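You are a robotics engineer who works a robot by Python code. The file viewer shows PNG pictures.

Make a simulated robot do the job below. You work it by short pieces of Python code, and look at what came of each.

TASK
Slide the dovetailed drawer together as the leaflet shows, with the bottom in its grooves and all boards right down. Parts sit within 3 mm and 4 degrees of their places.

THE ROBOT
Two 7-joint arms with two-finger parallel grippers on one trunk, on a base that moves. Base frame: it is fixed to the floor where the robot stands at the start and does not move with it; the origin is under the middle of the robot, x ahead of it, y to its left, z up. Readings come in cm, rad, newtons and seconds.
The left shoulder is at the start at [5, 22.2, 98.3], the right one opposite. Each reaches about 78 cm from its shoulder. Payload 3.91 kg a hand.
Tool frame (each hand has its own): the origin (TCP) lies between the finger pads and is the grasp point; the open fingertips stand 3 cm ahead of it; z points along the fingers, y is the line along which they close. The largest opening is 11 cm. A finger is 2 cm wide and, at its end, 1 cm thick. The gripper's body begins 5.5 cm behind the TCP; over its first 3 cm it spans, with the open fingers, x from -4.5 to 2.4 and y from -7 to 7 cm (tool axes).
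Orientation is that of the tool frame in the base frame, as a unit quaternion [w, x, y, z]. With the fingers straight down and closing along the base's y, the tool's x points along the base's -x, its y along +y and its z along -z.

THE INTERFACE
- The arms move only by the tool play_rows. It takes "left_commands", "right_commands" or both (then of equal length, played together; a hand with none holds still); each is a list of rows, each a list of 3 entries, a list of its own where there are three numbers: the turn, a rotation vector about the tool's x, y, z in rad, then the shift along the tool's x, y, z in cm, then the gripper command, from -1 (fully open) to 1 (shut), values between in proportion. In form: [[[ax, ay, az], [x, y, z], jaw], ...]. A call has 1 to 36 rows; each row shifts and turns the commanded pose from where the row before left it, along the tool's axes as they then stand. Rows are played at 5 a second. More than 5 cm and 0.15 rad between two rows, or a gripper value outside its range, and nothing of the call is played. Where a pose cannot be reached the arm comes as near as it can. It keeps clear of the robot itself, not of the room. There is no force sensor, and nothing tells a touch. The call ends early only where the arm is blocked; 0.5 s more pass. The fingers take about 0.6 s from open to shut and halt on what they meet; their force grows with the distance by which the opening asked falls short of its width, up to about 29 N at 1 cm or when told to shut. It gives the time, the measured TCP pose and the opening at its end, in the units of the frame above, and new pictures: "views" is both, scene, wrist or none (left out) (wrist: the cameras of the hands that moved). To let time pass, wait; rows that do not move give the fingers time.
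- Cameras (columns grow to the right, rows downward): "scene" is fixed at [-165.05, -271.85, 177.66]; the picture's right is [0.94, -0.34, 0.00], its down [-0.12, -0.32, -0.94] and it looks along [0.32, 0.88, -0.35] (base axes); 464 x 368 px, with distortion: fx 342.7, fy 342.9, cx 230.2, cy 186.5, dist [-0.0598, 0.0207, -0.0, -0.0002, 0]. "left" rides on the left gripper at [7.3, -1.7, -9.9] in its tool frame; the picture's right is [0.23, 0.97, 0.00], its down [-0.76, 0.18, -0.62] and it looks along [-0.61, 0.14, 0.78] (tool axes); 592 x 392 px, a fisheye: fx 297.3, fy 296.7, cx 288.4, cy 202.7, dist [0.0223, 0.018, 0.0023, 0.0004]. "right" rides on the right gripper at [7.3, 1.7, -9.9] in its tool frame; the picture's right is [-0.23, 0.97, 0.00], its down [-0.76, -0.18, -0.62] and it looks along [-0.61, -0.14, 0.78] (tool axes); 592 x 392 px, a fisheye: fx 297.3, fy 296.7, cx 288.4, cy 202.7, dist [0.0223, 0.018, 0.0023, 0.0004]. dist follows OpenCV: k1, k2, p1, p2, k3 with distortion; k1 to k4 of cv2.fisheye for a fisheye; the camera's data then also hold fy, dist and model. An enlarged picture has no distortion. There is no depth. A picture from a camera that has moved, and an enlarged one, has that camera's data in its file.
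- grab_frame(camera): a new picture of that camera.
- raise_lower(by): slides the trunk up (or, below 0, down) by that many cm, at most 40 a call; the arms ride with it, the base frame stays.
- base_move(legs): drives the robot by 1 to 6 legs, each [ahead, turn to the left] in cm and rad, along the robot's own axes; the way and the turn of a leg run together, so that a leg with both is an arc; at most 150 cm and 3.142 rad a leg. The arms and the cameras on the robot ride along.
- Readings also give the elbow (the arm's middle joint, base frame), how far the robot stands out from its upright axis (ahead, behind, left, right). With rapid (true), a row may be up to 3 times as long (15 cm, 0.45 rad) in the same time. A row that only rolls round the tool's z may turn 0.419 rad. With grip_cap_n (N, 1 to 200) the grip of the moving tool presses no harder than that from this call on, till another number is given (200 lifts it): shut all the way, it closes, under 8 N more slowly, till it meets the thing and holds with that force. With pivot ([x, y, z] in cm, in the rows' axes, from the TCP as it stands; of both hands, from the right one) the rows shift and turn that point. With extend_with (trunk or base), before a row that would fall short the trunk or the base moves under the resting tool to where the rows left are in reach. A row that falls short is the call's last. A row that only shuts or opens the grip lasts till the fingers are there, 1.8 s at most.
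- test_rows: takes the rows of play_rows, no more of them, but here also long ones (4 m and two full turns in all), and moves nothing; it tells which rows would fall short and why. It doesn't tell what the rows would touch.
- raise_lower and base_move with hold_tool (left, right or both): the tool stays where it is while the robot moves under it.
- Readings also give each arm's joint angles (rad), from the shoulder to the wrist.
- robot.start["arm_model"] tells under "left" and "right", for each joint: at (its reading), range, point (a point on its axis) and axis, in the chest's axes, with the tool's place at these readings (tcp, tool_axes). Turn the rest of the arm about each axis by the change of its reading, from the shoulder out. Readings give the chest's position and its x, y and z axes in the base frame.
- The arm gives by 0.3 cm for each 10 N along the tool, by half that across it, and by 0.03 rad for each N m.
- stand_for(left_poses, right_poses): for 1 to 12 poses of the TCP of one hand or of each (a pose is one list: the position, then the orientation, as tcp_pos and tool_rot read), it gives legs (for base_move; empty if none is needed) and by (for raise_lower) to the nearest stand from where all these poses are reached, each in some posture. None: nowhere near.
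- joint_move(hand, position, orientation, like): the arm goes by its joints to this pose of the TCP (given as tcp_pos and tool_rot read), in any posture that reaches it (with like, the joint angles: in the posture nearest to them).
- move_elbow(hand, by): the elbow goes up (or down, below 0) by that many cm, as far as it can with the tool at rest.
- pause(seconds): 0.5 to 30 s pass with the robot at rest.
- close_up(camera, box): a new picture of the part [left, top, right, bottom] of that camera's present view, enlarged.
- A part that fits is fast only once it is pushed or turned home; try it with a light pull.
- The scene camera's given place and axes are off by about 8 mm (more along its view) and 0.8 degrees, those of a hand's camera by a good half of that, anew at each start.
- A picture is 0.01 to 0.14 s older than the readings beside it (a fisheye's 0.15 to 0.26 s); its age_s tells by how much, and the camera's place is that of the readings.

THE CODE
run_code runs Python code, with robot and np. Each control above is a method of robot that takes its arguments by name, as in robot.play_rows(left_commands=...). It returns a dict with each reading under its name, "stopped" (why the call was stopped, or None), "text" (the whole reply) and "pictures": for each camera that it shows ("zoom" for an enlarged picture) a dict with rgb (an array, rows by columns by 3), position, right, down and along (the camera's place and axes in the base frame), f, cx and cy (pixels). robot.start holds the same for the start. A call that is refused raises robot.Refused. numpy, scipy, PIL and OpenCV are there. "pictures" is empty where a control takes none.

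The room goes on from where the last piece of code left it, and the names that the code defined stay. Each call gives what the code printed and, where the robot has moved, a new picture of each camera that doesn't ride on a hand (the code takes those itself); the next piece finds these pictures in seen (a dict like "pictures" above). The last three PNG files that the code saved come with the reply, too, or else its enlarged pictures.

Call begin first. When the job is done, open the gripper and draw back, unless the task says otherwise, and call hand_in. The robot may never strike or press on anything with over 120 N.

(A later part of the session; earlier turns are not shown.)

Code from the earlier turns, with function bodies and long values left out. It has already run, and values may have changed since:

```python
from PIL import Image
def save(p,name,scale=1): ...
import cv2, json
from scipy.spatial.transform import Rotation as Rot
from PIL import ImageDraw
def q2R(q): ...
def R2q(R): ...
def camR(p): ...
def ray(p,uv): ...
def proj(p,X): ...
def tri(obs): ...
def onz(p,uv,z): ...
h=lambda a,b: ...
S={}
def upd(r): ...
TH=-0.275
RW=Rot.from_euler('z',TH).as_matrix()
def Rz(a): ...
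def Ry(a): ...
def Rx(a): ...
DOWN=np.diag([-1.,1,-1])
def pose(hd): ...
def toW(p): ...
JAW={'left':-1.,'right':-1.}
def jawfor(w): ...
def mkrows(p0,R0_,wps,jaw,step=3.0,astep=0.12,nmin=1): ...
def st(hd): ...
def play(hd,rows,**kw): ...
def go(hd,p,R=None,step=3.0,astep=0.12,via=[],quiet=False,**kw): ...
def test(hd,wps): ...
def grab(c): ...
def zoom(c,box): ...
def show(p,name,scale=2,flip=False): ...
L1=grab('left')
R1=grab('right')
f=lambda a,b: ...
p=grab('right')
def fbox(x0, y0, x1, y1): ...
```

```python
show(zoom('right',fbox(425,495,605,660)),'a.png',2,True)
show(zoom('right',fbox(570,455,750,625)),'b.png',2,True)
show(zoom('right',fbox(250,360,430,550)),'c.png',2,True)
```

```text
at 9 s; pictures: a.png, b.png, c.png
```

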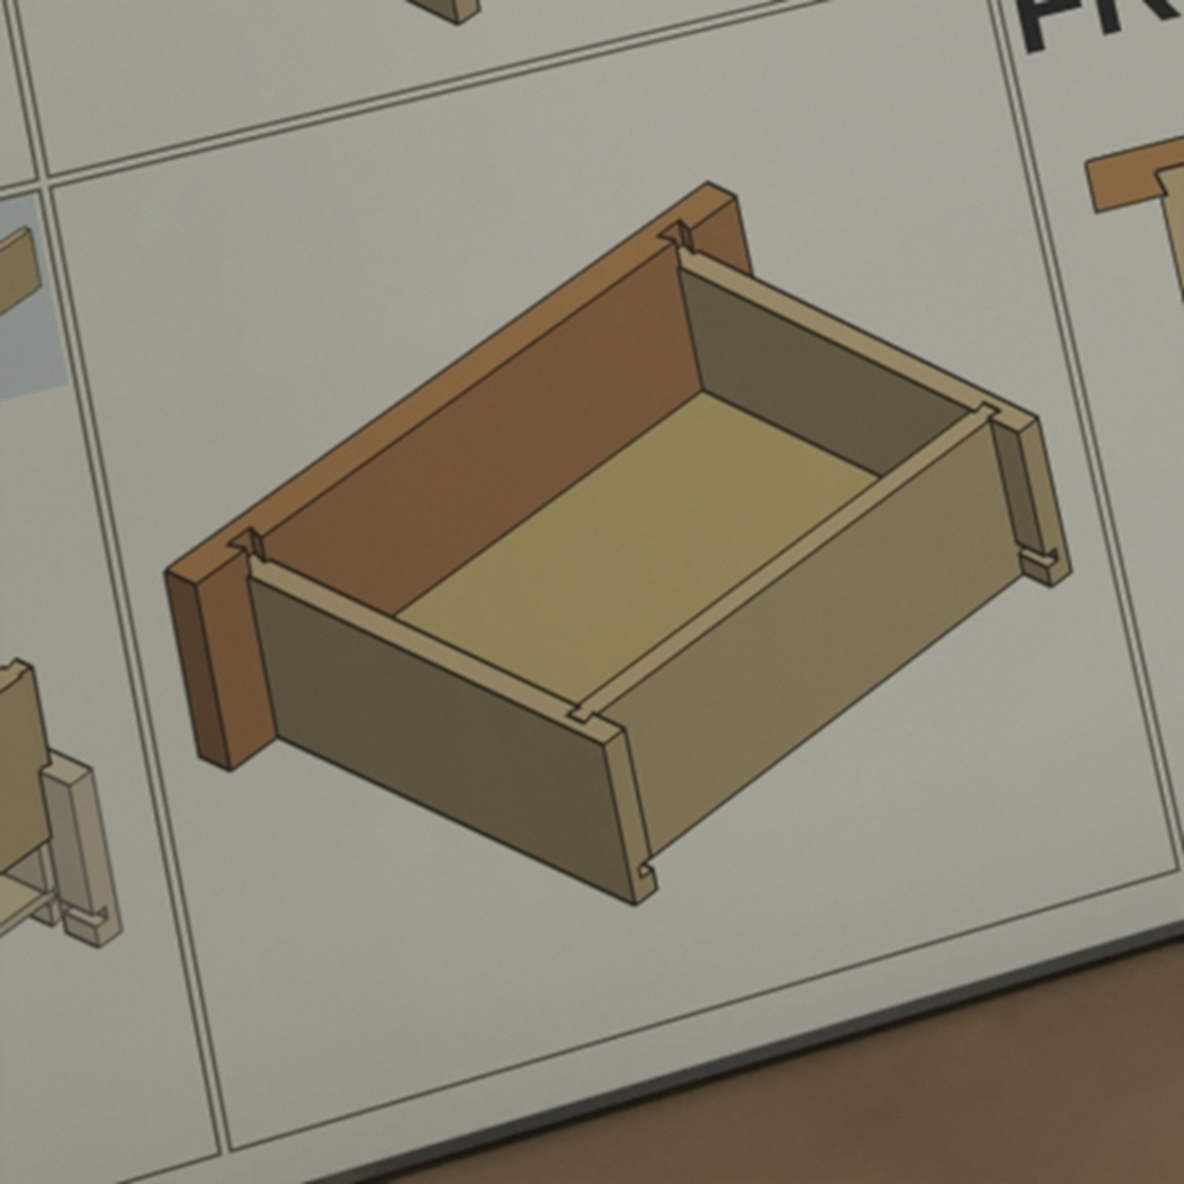

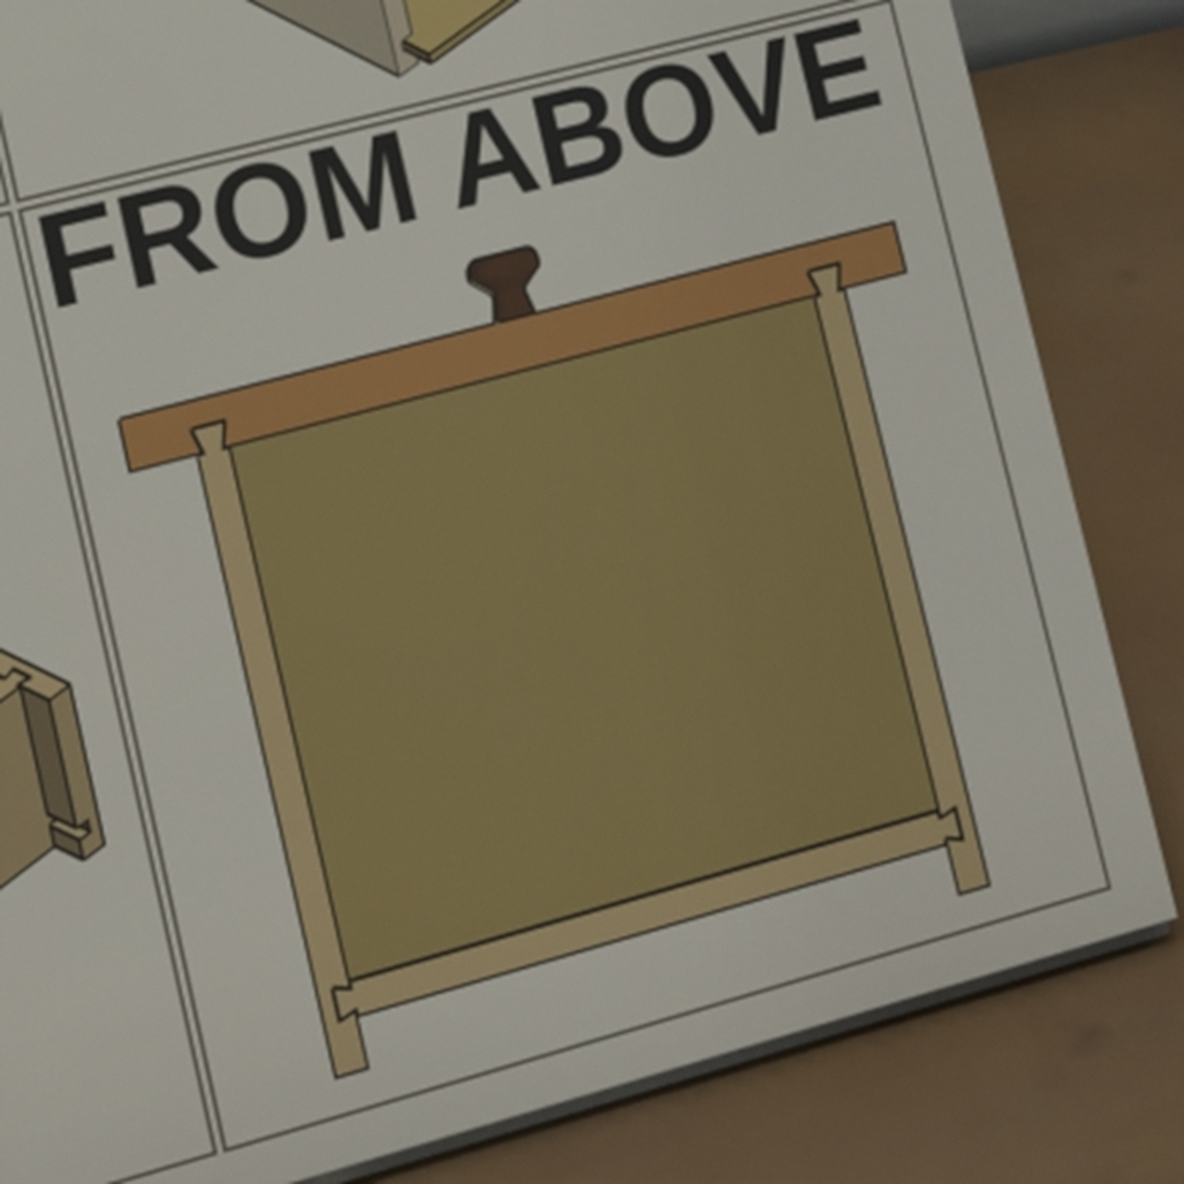

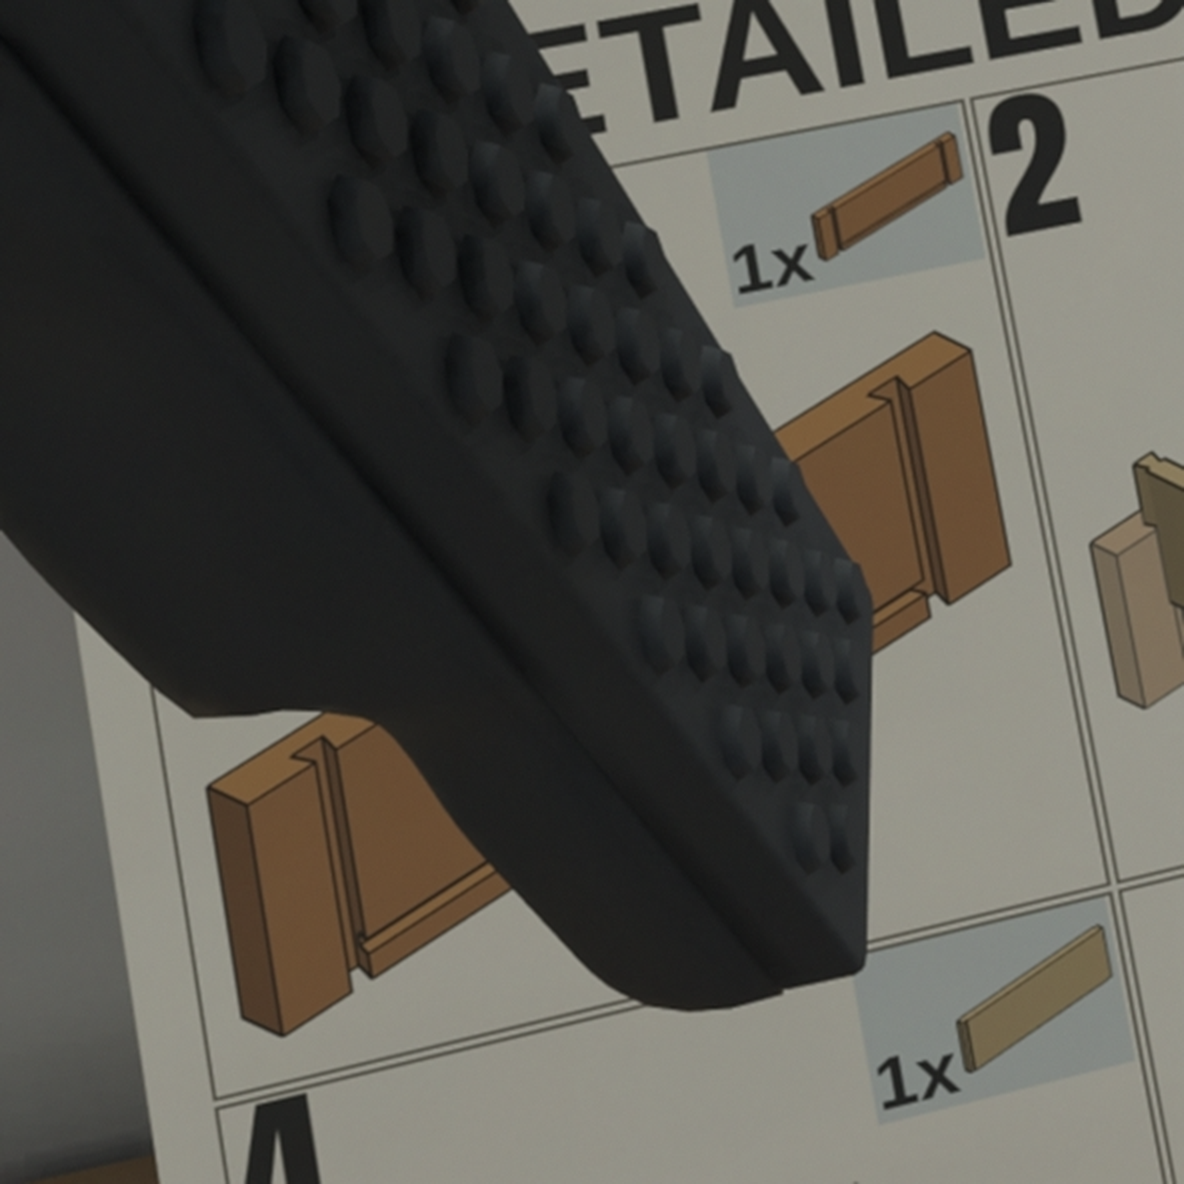

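```python
CAMOFF={'left':np.array([7.3,-1.7,-9.9]),'right':np.array([7.3,1.7,-9.9])}
def camgo(hd,c,R,**kw): return go(hd,np.array(c,float)-R@CAMOFF[hd],R,**kw)
def zat(c,X,half=33,p=None):
    if p is None: p=grab(c)
    u,v=proj(p,X)[0]; H,W=p['rgb'].shape[:2]
    u=np.clip(u,half,W-half); v=np.clip(v,half,H-half)
    return zoom(c,[u-half,v-half,u+half,v+half])
camgo('right',[67.5,-6,113],Ry(0.3)@DOWN)
p=grab('right'); show(p,'a.png',2,True)
z=zat('right',[68,-6,93.5],33,p); show(z,'b.png',2,True); print({k:v for k,v in z.items() if k!='rgb'},z['rgb'].shape)
```

```text
right p [ 71.5   -7.59 101.23] rot [0.002, 0.304, -0.001] w 11.02 q [1.838, 0.162, -1.862, 0.904, -1.011, 1.773, -2.417] elb [ 53.88 -25.05 119.57] stop None
{'position': array([ 67.66,  -5.94, 112.94]), 'right': array([ 0.22,  0.97, -0.06]), 'down': array([ 0.91, -0.18,  0.37]), 'along': array([ 0.35, -0.14, -0.93]), 'f': 2208.4, 'cx': 137.0, 'cy': 1139.4, 'age_s': 0.194} (592, 592, 3)
at 11 s; pictures: scene, a.png, b.png
```

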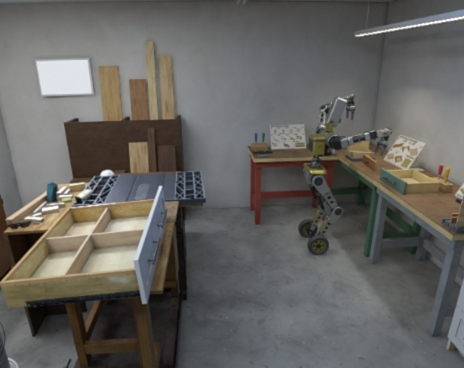

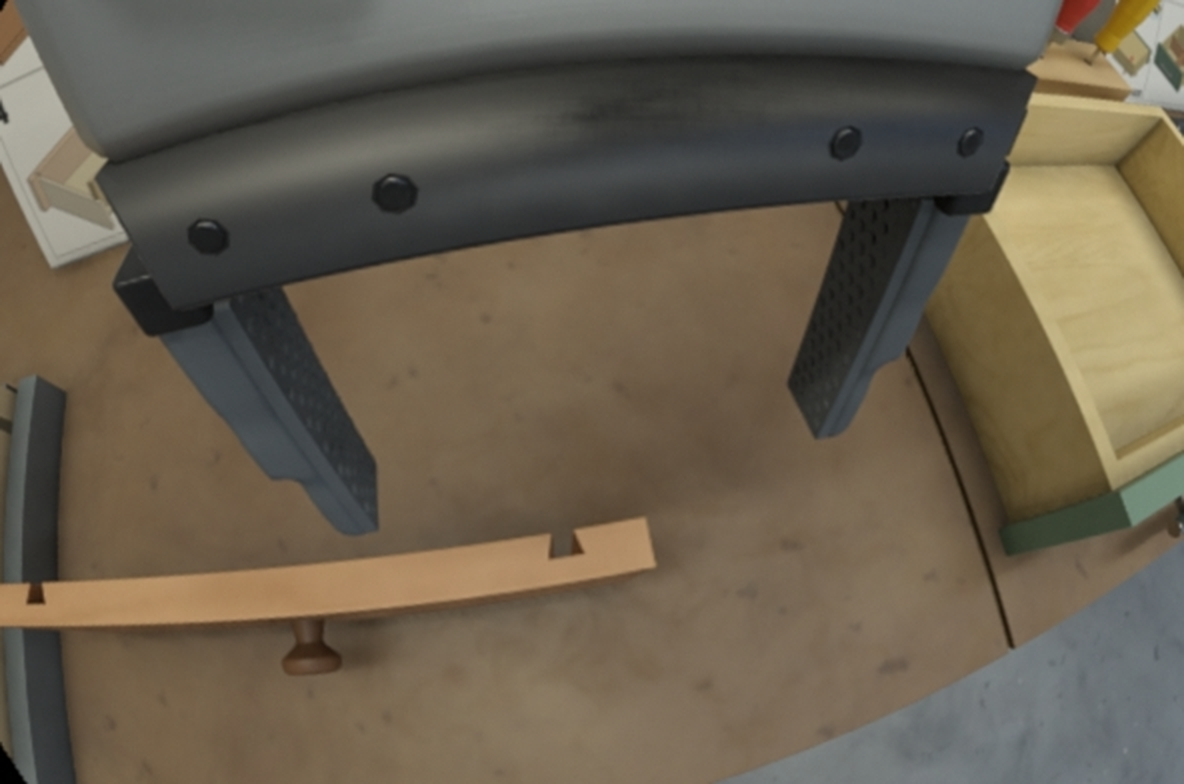

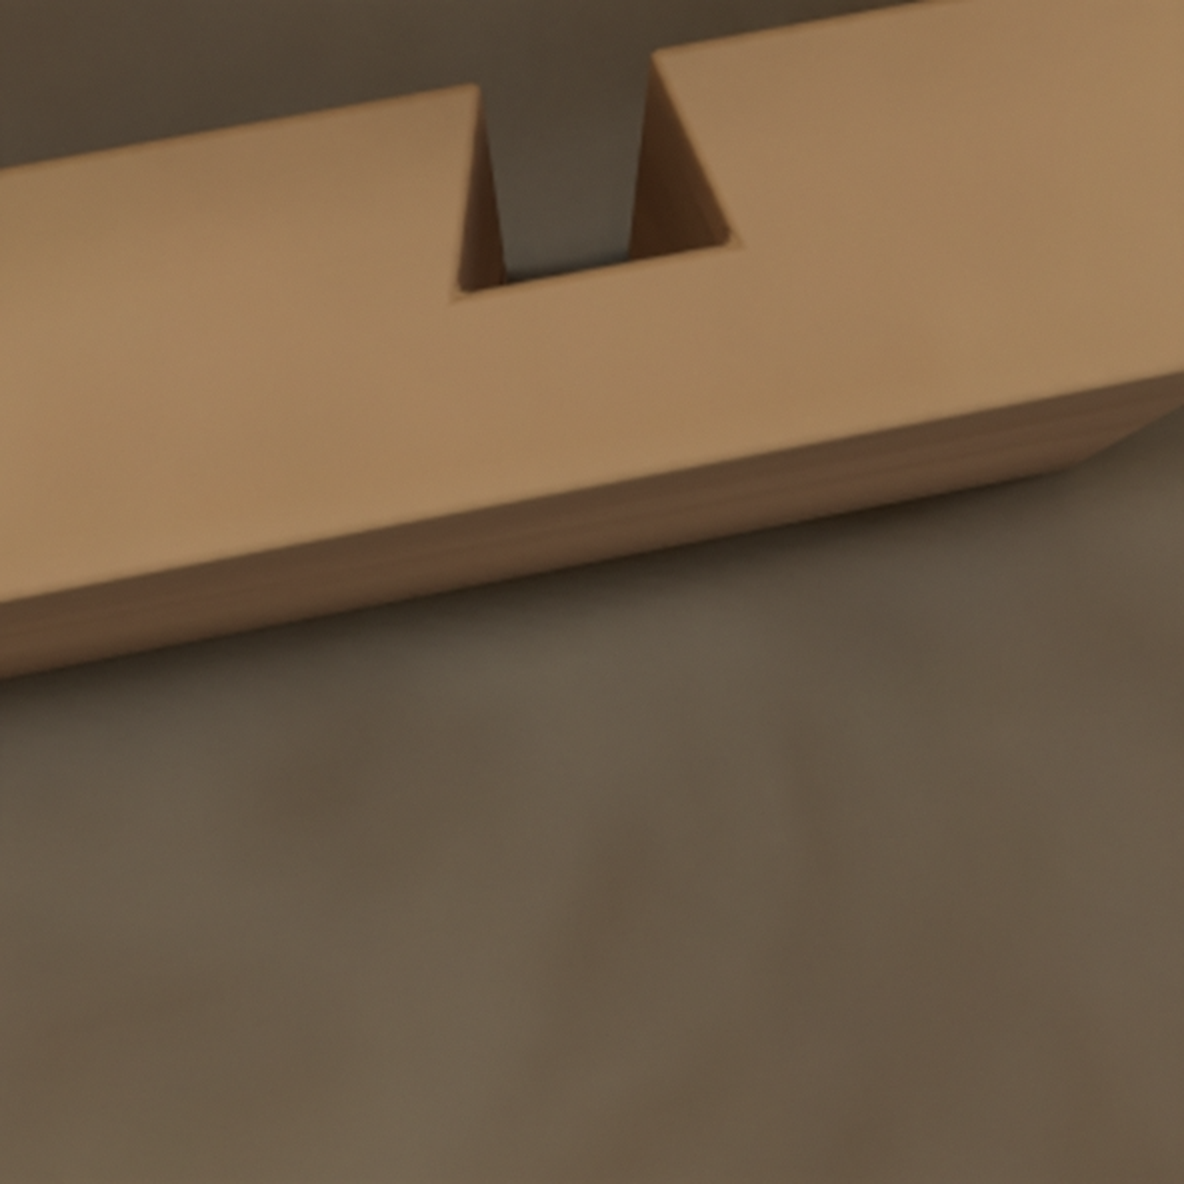

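```python
VIEWS=[]
def view(c,pts=[],half=50,store=True):
    p=grab(c); pics=[]
    for X in pts:
        u,v=proj(p,X)[0]
        if 5<u<587 and 5<v<387: pics.append(zat(c,X,half,p))
    v=dict(hand=c,fish=p,pics=pics,pose=pose(c),w=S[c+'_width'],t=S['time_s'])
    for q in pics+[p]: q['hand']=c
    if store: VIEWS.append(v)
    return v
def sheet(ps,name,cols=3,w=400,flip=False):
    ims=[Image.fromarray(np.ascontiguousarray((p['rgb'] if isinstance(p,dict) else np.array(p))[::(-1 if flip else 1),::(-1 if flip else 1)])) for p in ps]
    ims=[i.resize((w,int(i.height*w/i.width)),Image.LANCZOS) for i in ims]; hh=max(i.height for i in ims)
    out=Image.new('RGB',(w*min(cols,len(ims)),hh*((len(ims)+cols-1)//cols)))
    for k,i in enumerate(ims): out.paste(i,(w*(k%cols),hh*(k//cols)))
    out.save(name)
FP=[[67.5,-7,91],[68,1,91],[68.5,9,91],[69,17,91]]
view('right',FP)
for c,R in [([55,5,114],DOWN),([54,-6,109],Rz(0.4)@Ry(-0.35)@DOWN),([60,14,115],Rz(-0.7)@DOWN),([68,19,117],Rz(-1.57)@DOWN)]:
    camgo('right',c,R); view('right',FP)
sheet([v['fish'] for v in VIEWS],'a.png',3,500,True)
```

```text
right p [ 62.43   3.2  103.98] rot [-0.007, -0.007, 0.0] w 11.02 q [2.054, 0.117, -1.826, 1.464, -1.079, 1.454, -1.878] elb [ 51.78 -23.49 125.64] stop None
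right p [ 64.17  -3.41 102.21] rot [0.071, -0.35, 0.397] w 11.02 q [2.087, 0.445, -1.892, 1.895, -1.457, 1.159, -2.114] elb [ 49.56 -32.97 125.43] stop None
right p [ 64.37   7.97 105.35] rot [-0.003, 0.01, -0.701] w 11.02 q [2.054, -0.077, -1.854, 1.175, -0.995, 1.496, -1.279] elb [ 51.5  -17.87 125.5 ] stop None
right p [ 66.11  11.62 106.92] rot [0.003, -0.008, -1.57] w 11.02 q [2.091, -0.271, -1.953, 0.871, -0.864, 1.536, -0.538] elb [ 49.93 -12.28 125.72] stop None
at 18 s; pictures: scene, a.png
```

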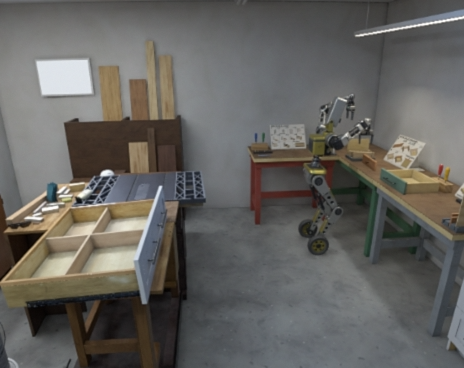

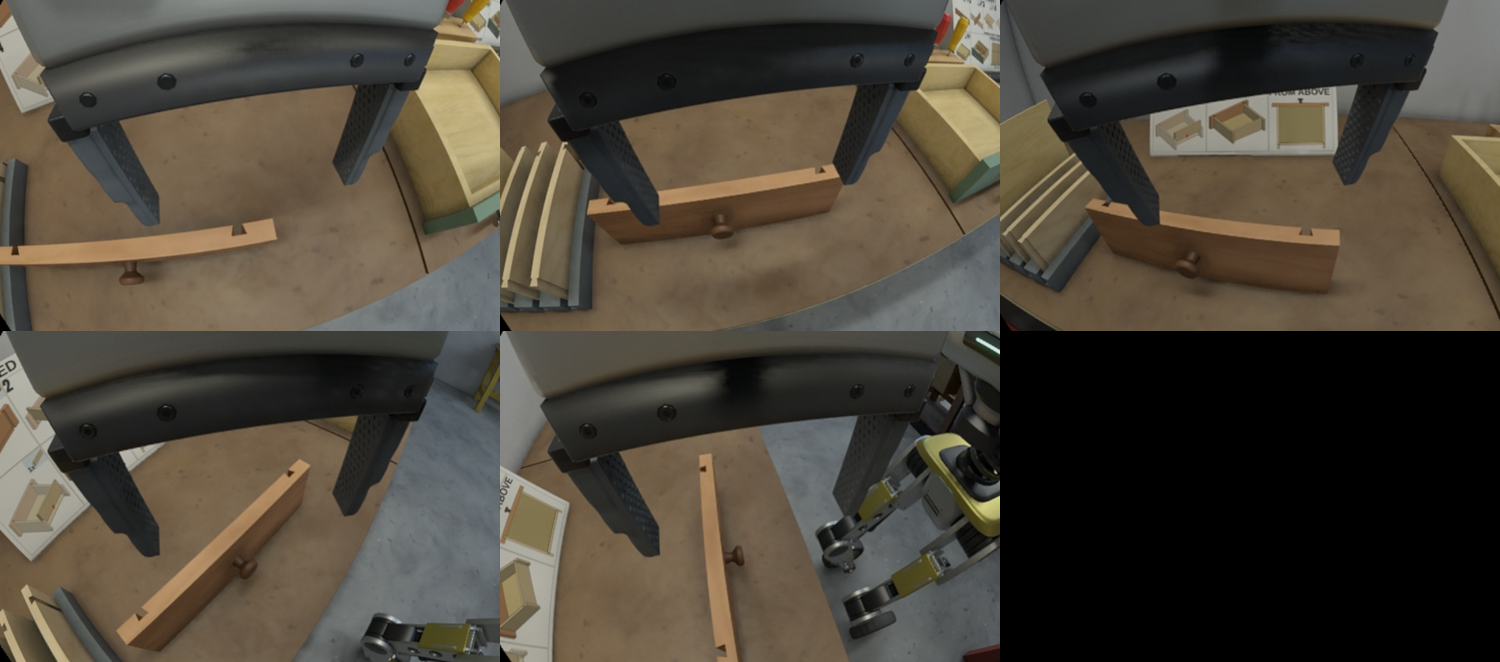

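```python
n0=len(VIEWS)
for c,R in [([77,10,115],Rz(-2.4)@DOWN),([79,0,114],Rz(-3.1)@DOWN),([80,-4,110],Rz(-3.6)@Ry(-0.2)@DOWN)]:
    camgo('right',c,R); view('right',FP)
sheet([v['fish'] for v in VIEWS[n0:]],'a.png',3,500,True)
sheet(VIEWS[-2]['pics'],'b.png',2,592)
```

```text
right p [ 70.62   6.32 105.05] rot [0.004, 0.006, -2.4] w 11.02 q [2.086, -0.188, -2.129, 0.86, -0.761, 1.473, 0.122] elb [ 51.04 -15.01 125.25] stop None
right p [ 71.74   1.41 104.13] rot [-0.007, 0.002, -3.099] w 11.02 q [2.115, -0.065, -2.201, 1.0, -0.744, 1.403, 0.771] elb [ 51.36 -18.63 126.48] stop None
right p [ 72.56   1.52 101.64] rot [0.272, -0.057, 2.673] w 11.02 q [1.958, -0.101, -2.18, 0.752, -0.654, 1.55, 1.138] elb [ 53.03 -17.1  122.52] stop None
at 23 s; pictures: scene, a.png, b.png
```

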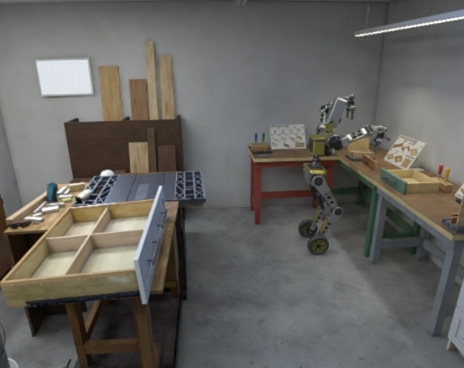

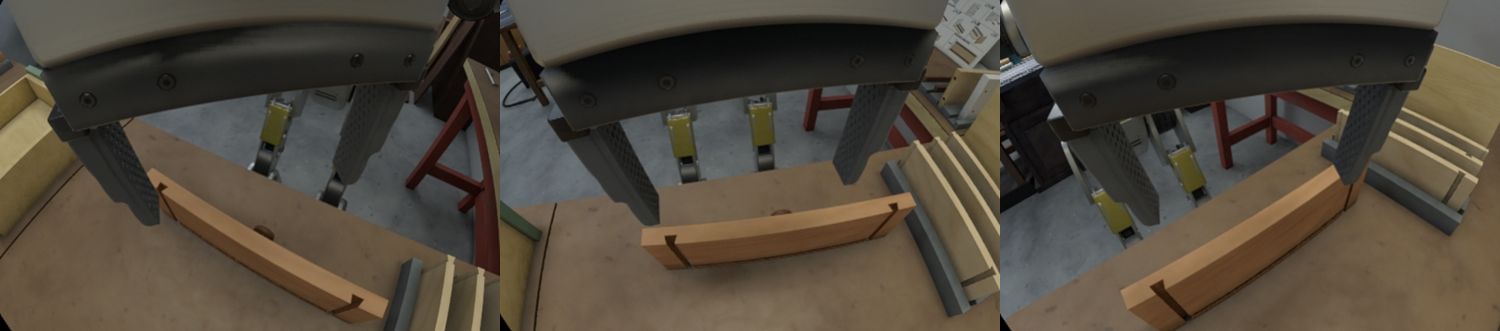

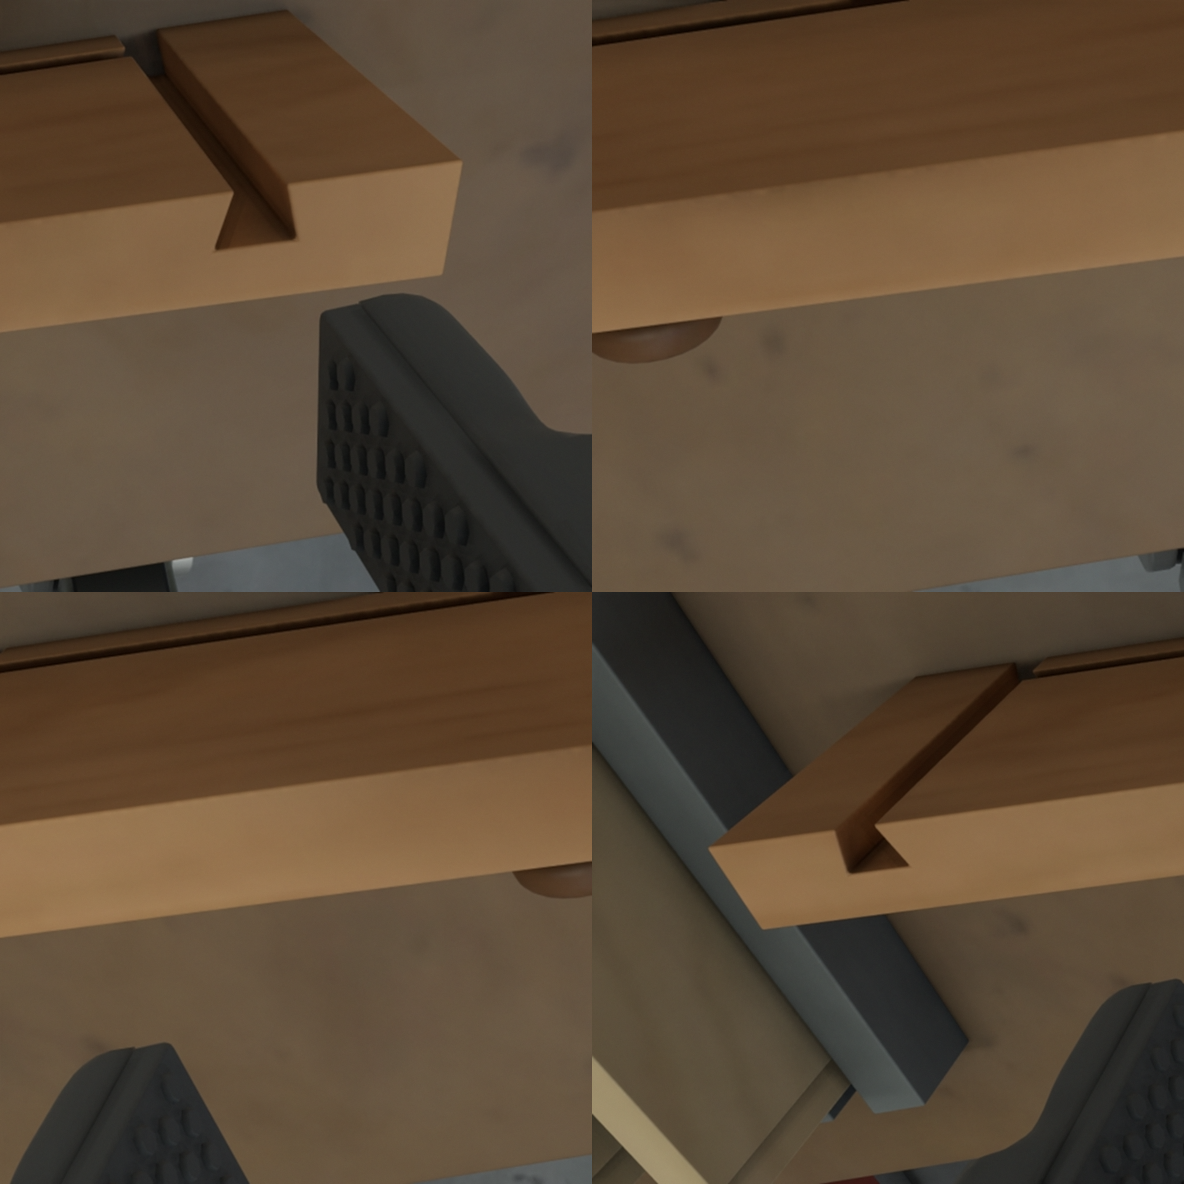

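```python
go('right',[55,-28,110],Rz(-1.57)@DOWN,via=[([68,-5,108],Rz(-3.0)@DOWN)])
n0=len(VIEWS)
go('left',[60,18,118],DOWN)
for c,R in [([55,5,115],DOWN),([55,14,110],Rz(-0.4)@Ry(-0.3)@DOWN),([67,15,114],Ry(0.25)@DOWN),([60,-3,115],Rz(0.7)@DOWN),([68,-7,117],Rz(1.57)@DOWN),([77,2,115],Rz(2.4)@DOWN),([79,8,114],Rz(3.1)@DOWN),([80,12,111],Rz(3.6)@Ry(-0.2)@DOWN)]:
    r=camgo('left',c,R); view('left',FP)
    if r['stopped']: break
sheet([v['fish'] for v in VIEWS[n0:]],'a.png',3,500,True)
```

```text
right p [ 54.84 -27.96 110.24] rot [0.007, -0.001, -1.568] w 11.02 q [2.436, 1.136, -1.983, 2.023, -1.096, 1.761, -0.709] elb [ 35.05 -48.21 122.47] stop None
left p [ 60.01  17.84 117.97] rot [-0.002, -0.0, 0.0] w 11.0 q [2.574, 0.597, -2.124, 1.62, -0.787, 1.656, -2.325] elb [ 39.53  37.86 133.1 ] stop None
left p [ 62.32   6.86 105.33] rot [-0.002, -0.0, 0.002] w 11.0 q [2.328, 0.314, -2.145, 1.672, -0.857, 1.285, -2.112] elb [ 46.62  30.02 130.74] stop None
left p [ 64.57  11.8  102.68] rot [-0.053, -0.295, -0.404] w 11.0 q [2.332, 0.572, -2.199, 1.932, -1.23, 1.019, -2.4] elb [ 44.47  37.36 129.12] stop None
left p [ 71.65  16.66 102.55] rot [-0.002, 0.251, 0.002] w 11.0 q [2.018, 0.332, -2.149, 1.061, -0.86, 1.656, -2.58] elb [ 51.33  30.81 123.45] stop None
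left p [ 64.55   3.08 104.93] rot [0.001, -0.004, 0.706] w 11.0 q [2.302, 0.154, -2.182, 1.501, -0.78, 1.272, -1.452] elb [ 47.68  25.64 131.25] stop None
left p [ 66.29   0.29 107.26] rot [-0.0, 0.002, 1.564] w 11.0 q [2.306, 0.037, -2.199, 1.309, -0.681, 1.339, -0.67] elb [ 48.08  21.83 131.2 ] stop None
left p [ 70.47   5.56 104.99] rot [0.005, 0.003, 2.404] w 11.0 q [2.197, 0.141, -2.208, 1.243, -0.794, 1.365, 0.068] elb [ 49.24  25.   128.52] stop None
left p [ 71.69   6.62 104.06] rot [-0.006, -0.001, 3.101] w 11.0 q [2.164, 0.148, -2.224, 1.208, -0.815, 1.356, 0.73] elb [ 50.15  25.44 127.87] stop None
left p [ 72.44   6.44 102.78] rot [-0.272, -0.068, -2.671] w 11.0 q [2.026, 0.119, -2.183, 0.972, -0.702, 1.515, 1.091] elb [ 52.22  24.2  124.48] stop None
at 43 s; pictures: scene, a.png
```

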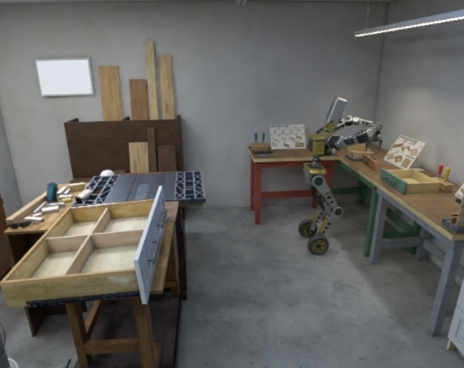

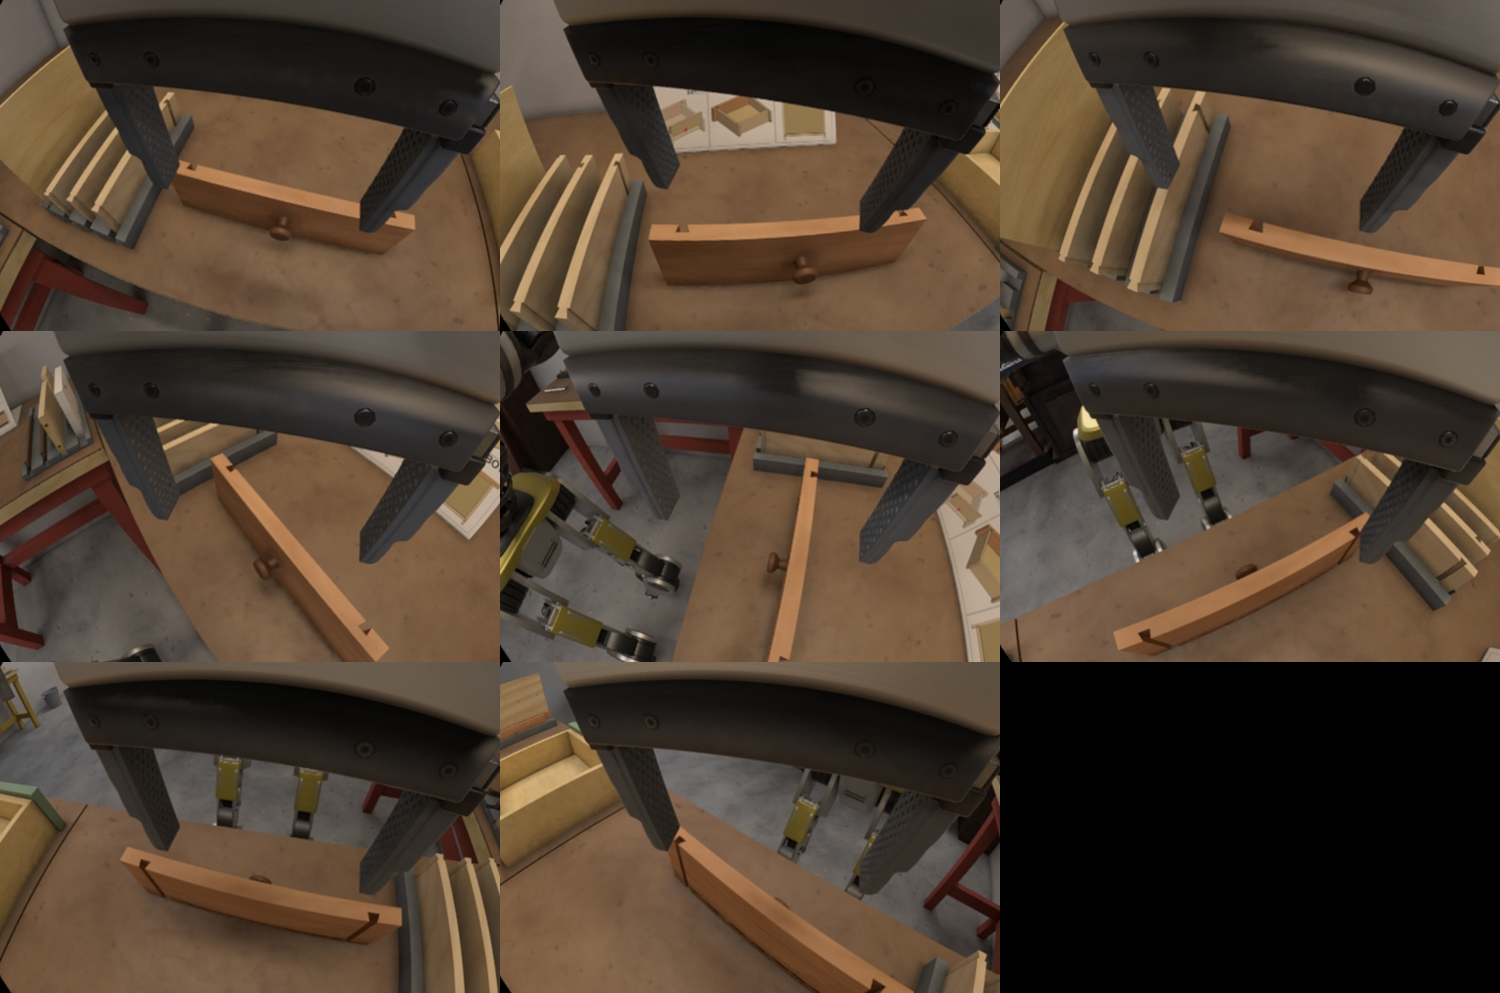

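```python
src='''
from scipy.optimize import least_squares
from scipy.ndimage import map_coordinates, gaussian_filter
def rv2R(v): return cv2.Rodrigues(np.array(v,float))[0]
CAL={'left':np.zeros(6),'right':np.zeros(6),'scene':np.zeros(6)}
def corr(p,cal=None,extra=None):
    c=CAL[p['hand']] if cal is None else cal
    if extra is not None: c=c+extra
    Rc=camR(p); q=dict(p); q['position']=p['position']+Rc@c[:3]; R2=Rc@rv2R(c[3:])
    q['right'],q['down'],q['along']=R2.T; return q
def inpoly(P,poly):
    x,y=P[:,0][:,None],P[:,1][:,None]; a=poly; b=np.roll(poly,-1,0)
    c=((a[:,1]>y)!=(b[:,1]>y))&(x<(b[:,0]-a[:,0])*(y-a[:,1])/(b[:,1]-a[:,1]+1e-12)+a[:,0])
    return c.sum(1)%2==1
def prism(poly,z0,z1,R,t,use='tbv',name=''): return dict(poly=np.array(poly,float),z0=z0,z1=z1,R=R,t=np.array(t,float),use=use,name=name)
def rect(x0,x1,y0,y1): return [(x0,y0),(x1,y0),(x1,y1),(x0,y1)]
def blocked(X,o,pr,eps=0.04):
    Xl=(X-pr['t'])@pr['R']; ol=(o-pr['t'])@pr['R']; D=ol-Xl; Ln=np.linalg.norm(D,axis=1); D=D/Ln[:,None]
    hit=np.zeros(len(X),bool); poly=pr['poly']
    for z in (pr['z0'],pr['z1']):
        s=(z-Xl[:,2])/(D[:,2]+1e-12); ok=(s>eps)&(s<Ln)
        hit|=ok&inpoly(Xl[:,:2]+D[:,:2]*s[:,None],poly)
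    a=poly; e=np.roll(poly,-1,0)-a
    den=D[:,0,None]*e[:,1]-D[:,1,None]*e[:,0]+1e-12
    wx=a[:,0]-Xl[:,0,None]; wy=a[:,1]-Xl[:,1,None]
    s=(wx*e[:,1]-wy*e[:,0])/den; u=(wx*D[:,1,None]-wy*D[:,0,None])/den; z=Xl[:,2,None]+s*D[:,2,None]
    hit|=((s>eps)&(s<Ln[:,None])&(u>=0)&(u<=1)&(z>pr['z0'])&(z<pr['z1'])).any(1)
    return hit
def handocc(pose_,w,own=True):
    t,R=pose_; o=[prism(rect(-1.25,1.25,w/2-0.1,w/2+2.2),-5.5,3.2,R,t,''),prism(rect(-1.25,1.25,-w/2-2.2,-w/2+0.1),-5.5,3.2,R,t,''),prism(rect(-4.5,2.7,-7.5,7.5),-9.5,-5.2,R,t,'')]
    if not own: o.append(prism(rect(-4.5,9,-6,6),-22,-8,R,t,''))
    return o
def segs(prs):
    A=[];B=[];U=[]
    for pr in prs:
        if not pr['use']: continue
        n=len(pr['poly']); lo=np.c_[pr['poly'],np.full(n,pr['z0'])]@pr['R'].T+pr['t']; hi=np.c_[pr['poly'],np.full(n,pr['z1'])]@pr['R'].T+pr['t']
        if 't' in pr['use']: A.append(hi);B.append(np.roll(hi,-1,0))
        if 'b' in pr['use']: A.append(lo);B.append(np.roll(lo,-1,0))
        if 'v' in pr['use']: A.append(lo);B.append(hi)
    return np.vstack(A),np.vstack(B)
def samples(prs,p,occ,pix=10):
    A,B=segs(prs); H,W=p['rgb'].shape[:2]; I=[];T=[]
    dist=np.linalg.norm((A+B)/2-p['position'],axis=1); Ls=np.linalg.norm(B-A,axis=1)
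    for i in range(len(A)):
        n=int(np.clip(Ls[i]*p['f']/dist[i]/pix,3,300)); I+= [i]*n; T+=list((np.arange(n)+1)/(n+1))
    I=np.array(I);T=np.array(T); X=A[I]+(B[I]-A[I])*T[:,None]; uv=proj(p,X)
    ok=(uv[:,0]>3)&(uv[:,0]<W-4)&(uv[:,1]>3)&(uv[:,1]<H-4)&((X-p['position'])@p['along']>1)
    I,T,X,uv=I[ok],T[ok],X[ok],uv[ok]
    if len(I)==0: return I,T,X,uv,uv
    ok=np.ones(len(I),bool)
    for pr in list(prs)+list(occ): ok&=~blocked(X,p['position'],pr)
    I,T,X,uv=I[ok],T[ok],X[ok],uv[ok]
    if len(I)==0: return I,T,X,uv,uv
    d=proj(p,X+(B[I]-A[I])/Ls[I][:,None]*0.02)-uv; dn=np.linalg.norm(d,axis=1); n=np.c_[-d[:,1],d[:,0]]/(dn[:,None]+1e-9)
    ok=dn>0.15*0.02*p['f']/dist[I]
    return I[ok],T[ok],X[ok],uv[ok],n[ok]
def findedge(p,uv,n,win,thr=2.0):
    if 'sm' not in p['cache']: p['cache']['sm']=gaussian_filter(p['rgb'].astype(np.float32),(0.9,0.9,0))
    im=p['cache']['sm']; s=np.arange(-win-1,win+1.01,0.5); tg=np.c_[-n[:,1],n[:,0]]; prof=0
    for k in (-2,0,2):
        P=uv[:,None,:]+n[:,None,:]*s[None,:,None]+tg[:,None,:]*k
        prof=prof+np.stack([map_coordinates(im[:,:,c],[P[...,1],P[...,0]],order=1,mode='nearest') for c in range(3)],-1)/3
    g=np.linalg.norm(prof[:,4:]-prof[:,:-4],axis=2)/2; ss=s[2:-2]
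    pk=np.zeros_like(g,bool); pk[:,1:-1]=(g[:,1:-1]>=g[:,:-2])&(g[:,1:-1]>=g[:,2:])
    sc=np.sqrt(g)*np.exp(-0.5*(ss/(0.8*win))**2)*pk*(g>thr); j=np.clip(sc.argmax(1),1,len(ss)-2); r=np.arange(len(uv))
    a,b,c=g[r,j-1],g[r,j],g[r,j+1]; off=ss[j]+0.5*np.clip(0.5*(a-c)/(a-2*b+c-1e-9),-1,1)
    return off,sc[r,j]>0
def fit(model,P,free,views,wins,usefish=False,cal=False,vn=(0.05,0.002),prior={},verbose=True,pix=10,thr=2.0):
    # wins in cm at the object; per-view pose noise is solved with priors
    P=dict(P); P0=dict(P); nv=len(views); nf=len(free)
    x=np.r_[[P[k] for k in free],np.concatenate([v.get('ex',np.zeros(6)) for v in views]),CAL['left'],CAL['right']]
    sg=np.tile([vn[0]]*3+[vn[1]]*3,nv)
    def unpack(x):
        Q=dict(P); Q.update(zip(free,x[:nf])); ex=x[nf:nf+6*nv].reshape(nv,6)
        return Q,ex,({'left':x[-12:-6],'right':x[-6:]} if cal else CAL)
    for win in wins:
        Q,ex,C=unpack(x); prs=model(Q); obs=[]
        for vi,v in enumerate(views):
            occ=handocc(v['pose'],v['w'])+v.get('occ',[])
            for p in ([v['fish']] if usefish else v['pics']):
                p.setdefault('cache',{}); pc=corr(p,C[v['hand']],ex[vi]); I,T,X,uv,n=samples(prs,pc,occ,4 if usefish else pix)
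                if len(I)<3: continue
                sc=np.median(np.linalg.norm(X-pc['position'],axis=1))/p['f']
                off,ok=findedge(p,uv,n,max(2,int(round(win/sc))),thr)
                if ok.sum(): obs.append((vi,p,I[ok],T[ok],(uv+n*off[:,None])[ok],n[ok],sc))
        s0=max(0.008,win/5)
        def edge_res(x,only=None):
            Q,ex,C=unpack(x); A,B=segs(model(Q)); out=[]
            for vi,p,I,T,uv,n,sc in obs:
                pc=corr(p,C[p['hand']],ex[vi]); out.append(((proj(pc,A[I]+(B[I]-A[I])*T[:,None])-uv)*n).sum(1)*sc)
            return np.concatenate(out)
        vid=np.concatenate([np.full(len(o[2]),o[0]) for o in obs])
        for it in range(4):
            r=edge_res(x); J=np.zeros((len(r),len(x)))
            for k in list(range(nf))+(list(range(len(x)-12,len(x))) if cal else []):
                y=x.copy(); y[k]+=1e-4; J[:,k]=(edge_res(y)-r)/1e-4
            for k in range(6):
                y=x.copy(); y[nf+k:nf+6*nv:6]+=1e-4; J[np.arange(len(r)),nf+6*vid+k]=(edge_res(y)-r)/1e-4
            w=1/(1+(r/s0)**2)/(s0*3)**2
            Hh=J.T@(J*w[:,None]); g=J.T@(w*r)
            pw=np.r_[[1/prior.get(k,3.0)**2 for k in free],1/sg**2,np.tile([1/0.5**2]*3+[1/0.01**2]*3,2)]
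            x0=np.r_[[P0[k] for k in free],np.zeros(6*nv),(np.zeros(12) if cal else x[-12:])]
            Hh+=np.diag(pw); g+=pw*(x-x0); x=x-np.linalg.solve(Hh,g)
        r=edge_res(x)
    Q,ex,C=unpack(x); sd=np.sqrt(np.diag(np.linalg.inv(Hh)))
    for v,e in zip(views,ex): v['ex']=e.copy()
    if cal: CAL['left']=C['left'].copy(); CAL['right']=C['right'].copy()
    if verbose:
        print('n',len(r),'med|r| mm %.3f'%(10*np.median(abs(r))),'inl %.2f'%np.mean(abs(r)<0.03),' '.join('%s=%.3f(%.3f)'%(k,Q[k],sd[i]) for i,k in enumerate(free)))
        if cal: print({k:np.round(CAL[k],4).tolist() for k in('left','right')},np.round(sd[-12:],4).tolist())
    return Q
def overlay(prs,v,p,scale=1,col=(0,255,255)):
    pc=corr(p,None,v.get('ex')); I,T,X,uv,n=samples(prs,pc,handocc(v['pose'],v['w'])+v.get('occ',[]),7/scale)
    im=Image.fromarray(p['rgb']); im=im.resize((int(im.width*scale),int(im.height*scale)),Image.LANCZOS); d=ImageDraw.Draw(im)
    for u,w in (uv+0.5)*scale-0.5: d.rectangle([round(u),round(w),round(u)+(scale>1),round(w)+(scale>1)],fill=col)
    return im
'''
exec(src)
def front_poly(P):
    L,T,s,d,wn,ww=[P[k] for k in('FL','FT','Fs','Fd','Fn','Fw')]
    return [(0,-L/2),(0,-s-wn/2),(-d,-s-ww/2),(-d,-s+ww/2),(0,-s+wn/2),(0,s-wn/2),(-d,s-ww/2),(-d,s+ww/2),(0,s+wn/2),(0,L/2),(-T,L/2),(-T,-L/2)]
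def m_front(P): return [prism(front_poly(P),0,P['FH'],Rz(P['fyaw']),[P['fx'],P['fy'],P['tz']],'tbv')]
P=dict(FL=28.6,FT=1.8,Fs=11.3,Fd=0.9,Fn=0.75,Fw=1.2,FH=8.4,fyaw=-0.05,fx=69.1,fy=5.1,tz=85.0)
P=fit(m_front,P,['FL','FH','fyaw','fx','fy','tz'],VIEWS,[0.8,0.6,0.4,0.3],usefish=True,cal=True)
sheet([overlay(m_front(P),v,v['fish']) for v in VIEWS[::2]],'a.png',3,592,True)
```

```text
n 2126 med|r| mm 0.677 inl 0.24 FL=28.314(0.073) FH=8.566(0.074) fyaw=-0.036(0.004) fx=69.277(0.023) fy=5.220(0.026) tz=84.481(0.134)
{'left': [-0.0646, 0.2645, 0.6744, 0.0243, 0.0074, -0.0088], 'right': [0.2342, 0.2776, 0.3386, 0.0126, -0.0076, 0.0027]} [0.1232, 0.1076, 0.1147, 0.0034, 0.0043, 0.0037, 0.1044, 0.1142, 0.1156, 0.0039, 0.0039, 0.0033]
at 43 s; pictures: a.png
```

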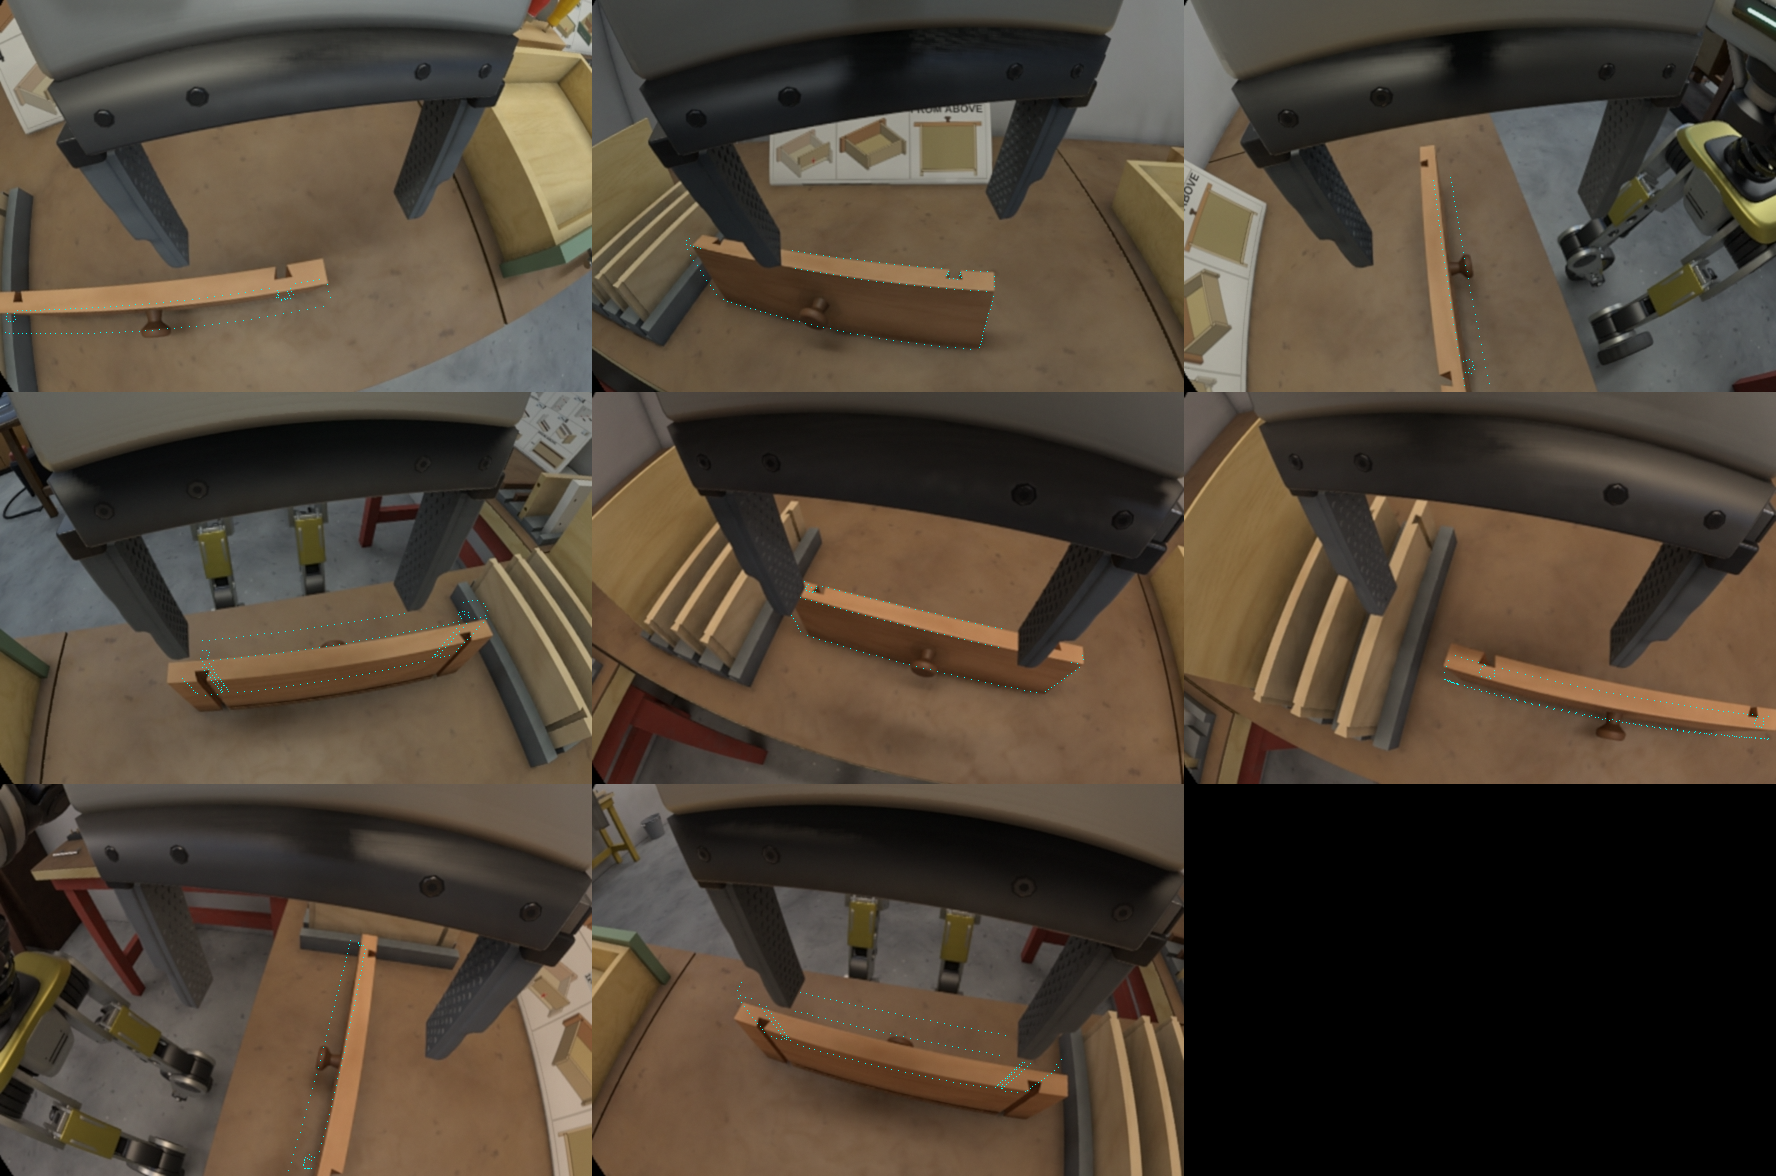

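```python
pk={0:[('iR',323,259),('oR',328,284)],2:[('iR',994,272),('oR',993,290),('oL',693,245),('iL',704,236),('boR',980,348)],4:[('iR',1421,148),('oR',1434,146)],
6:[('oR',169,663),('iR',168,682),('oL',483,621),('iL',492,634),('biR',198,711)],8:[('iL',809,583),('oL',800,595),('iR',1081,647),('oR',1083,662),('boR',1045,692)],
10:[('iL',1451,646),('oL',1443,666)],12:[('oL',363,935),('iL',377,937)],14:[('oR',743,1003),('iR',735,1019),('oL',1066,1076),('iL',1067,1094)]}
def rs(x):
    fx,fy,tz,yaw,L,H,T=x[:7]; C={'left':x[7:13],'right':x[13:]}; out=[]
    for vi,l in pk.items():
        v=VIEWS[vi]; pc=corr(v['fish'],C[v['hand']])
        for nm,u,w in l:
            X=Rz(yaw)@[0 if 'i' in nm else -T, L/2 if 'L' in nm else -L/2, 0 if 'b' in nm else H]+[fx,fy,tz]
            out+=list(proj(pc,X)[0]-[591-u%592,391-w%392])
    return np.r_[out,x[7:]/np.tile([.4]*3+[.008]*3,2)]
s=least_squares(rs,np.r_[69,5,85,-.05,28.6,8.4,1.8,np.zeros(12)]); print(np.round(s.x,3),np.round(s.fun,1))
P.update(dict(zip(['fx','fy','tz','fyaw','FL','FH','FT'],s.x[:7]))); CAL['left']=s.x[7:13].copy(); CAL['right']=s.x[13:].copy(); P['Fs']=P['FL']/2-3
for v in VIEWS: v.pop('ex',None)
P=fit(m_front,P,['FL','FH','FT','fyaw','fx','fy','tz'],VIEWS,[0.4,0.3,0.2],usefish=True,cal=True)
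sheet([overlay(m_front(P),v,v['fish']) for v in VIEWS[1::2]],'a.png',3,592,True)
```

```text
[70.57  5.25 82.93 -0.04 29.57  8.83  1.73 -0.41  0.33  0.07 -0.    0.03 -0.   -0.1  -0.07 -0.22 -0.01 -0.   -0.  ] [-0.3 -1.   0.   0.8  0.1 -0.9 -1.3  0.2 -2.   1.  -0.8  1.8  0.5  0.7  0.5  0.3  0.1  0.3  0.9 -1.5  1.4 -1.4 -0.2  1.4  1.3 -0.3 -0.2 -0.5 11.4
  0.5  9.9 -0.1 -0.6  0.1  0.7 -1.  -0.6 -1.  -2.7  0.8 -4.  -0.2 -6.  -1.7 -5.7 -2.4 -3.2 -1.1 -2.9  0.3  2.1  3.4  2.9  2.  -1.   0.8  0.2 -0.3
  4.3 -0.2 -0.3 -0.2 -0.5 -1.5 -0.  -0.3]
n 4026 med|r| mm 0.196 inl 0.64 FL=29.730(0.032) FH=8.987(0.040) FT=1.876(0.006) fyaw=-0.044(0.003) fx=70.655(0.020) fy=5.387(0.023) tz=82.640(0.116)
{'left': [0.3823, 0.2379, 0.6143, -0.0002, 0.004, -0.0062], 'right': [-0.1981, -0.2177, 0.0113, -0.0135, 0.0005, 0.0001]} [0.0681, 0.0803, 0.0969, 0.0019, 0.0026, 0.0027, 0.0553, 0.08, 0.0898, 0.0018, 0.0023, 0.0025]
at 43 s; pictures: a.png
```

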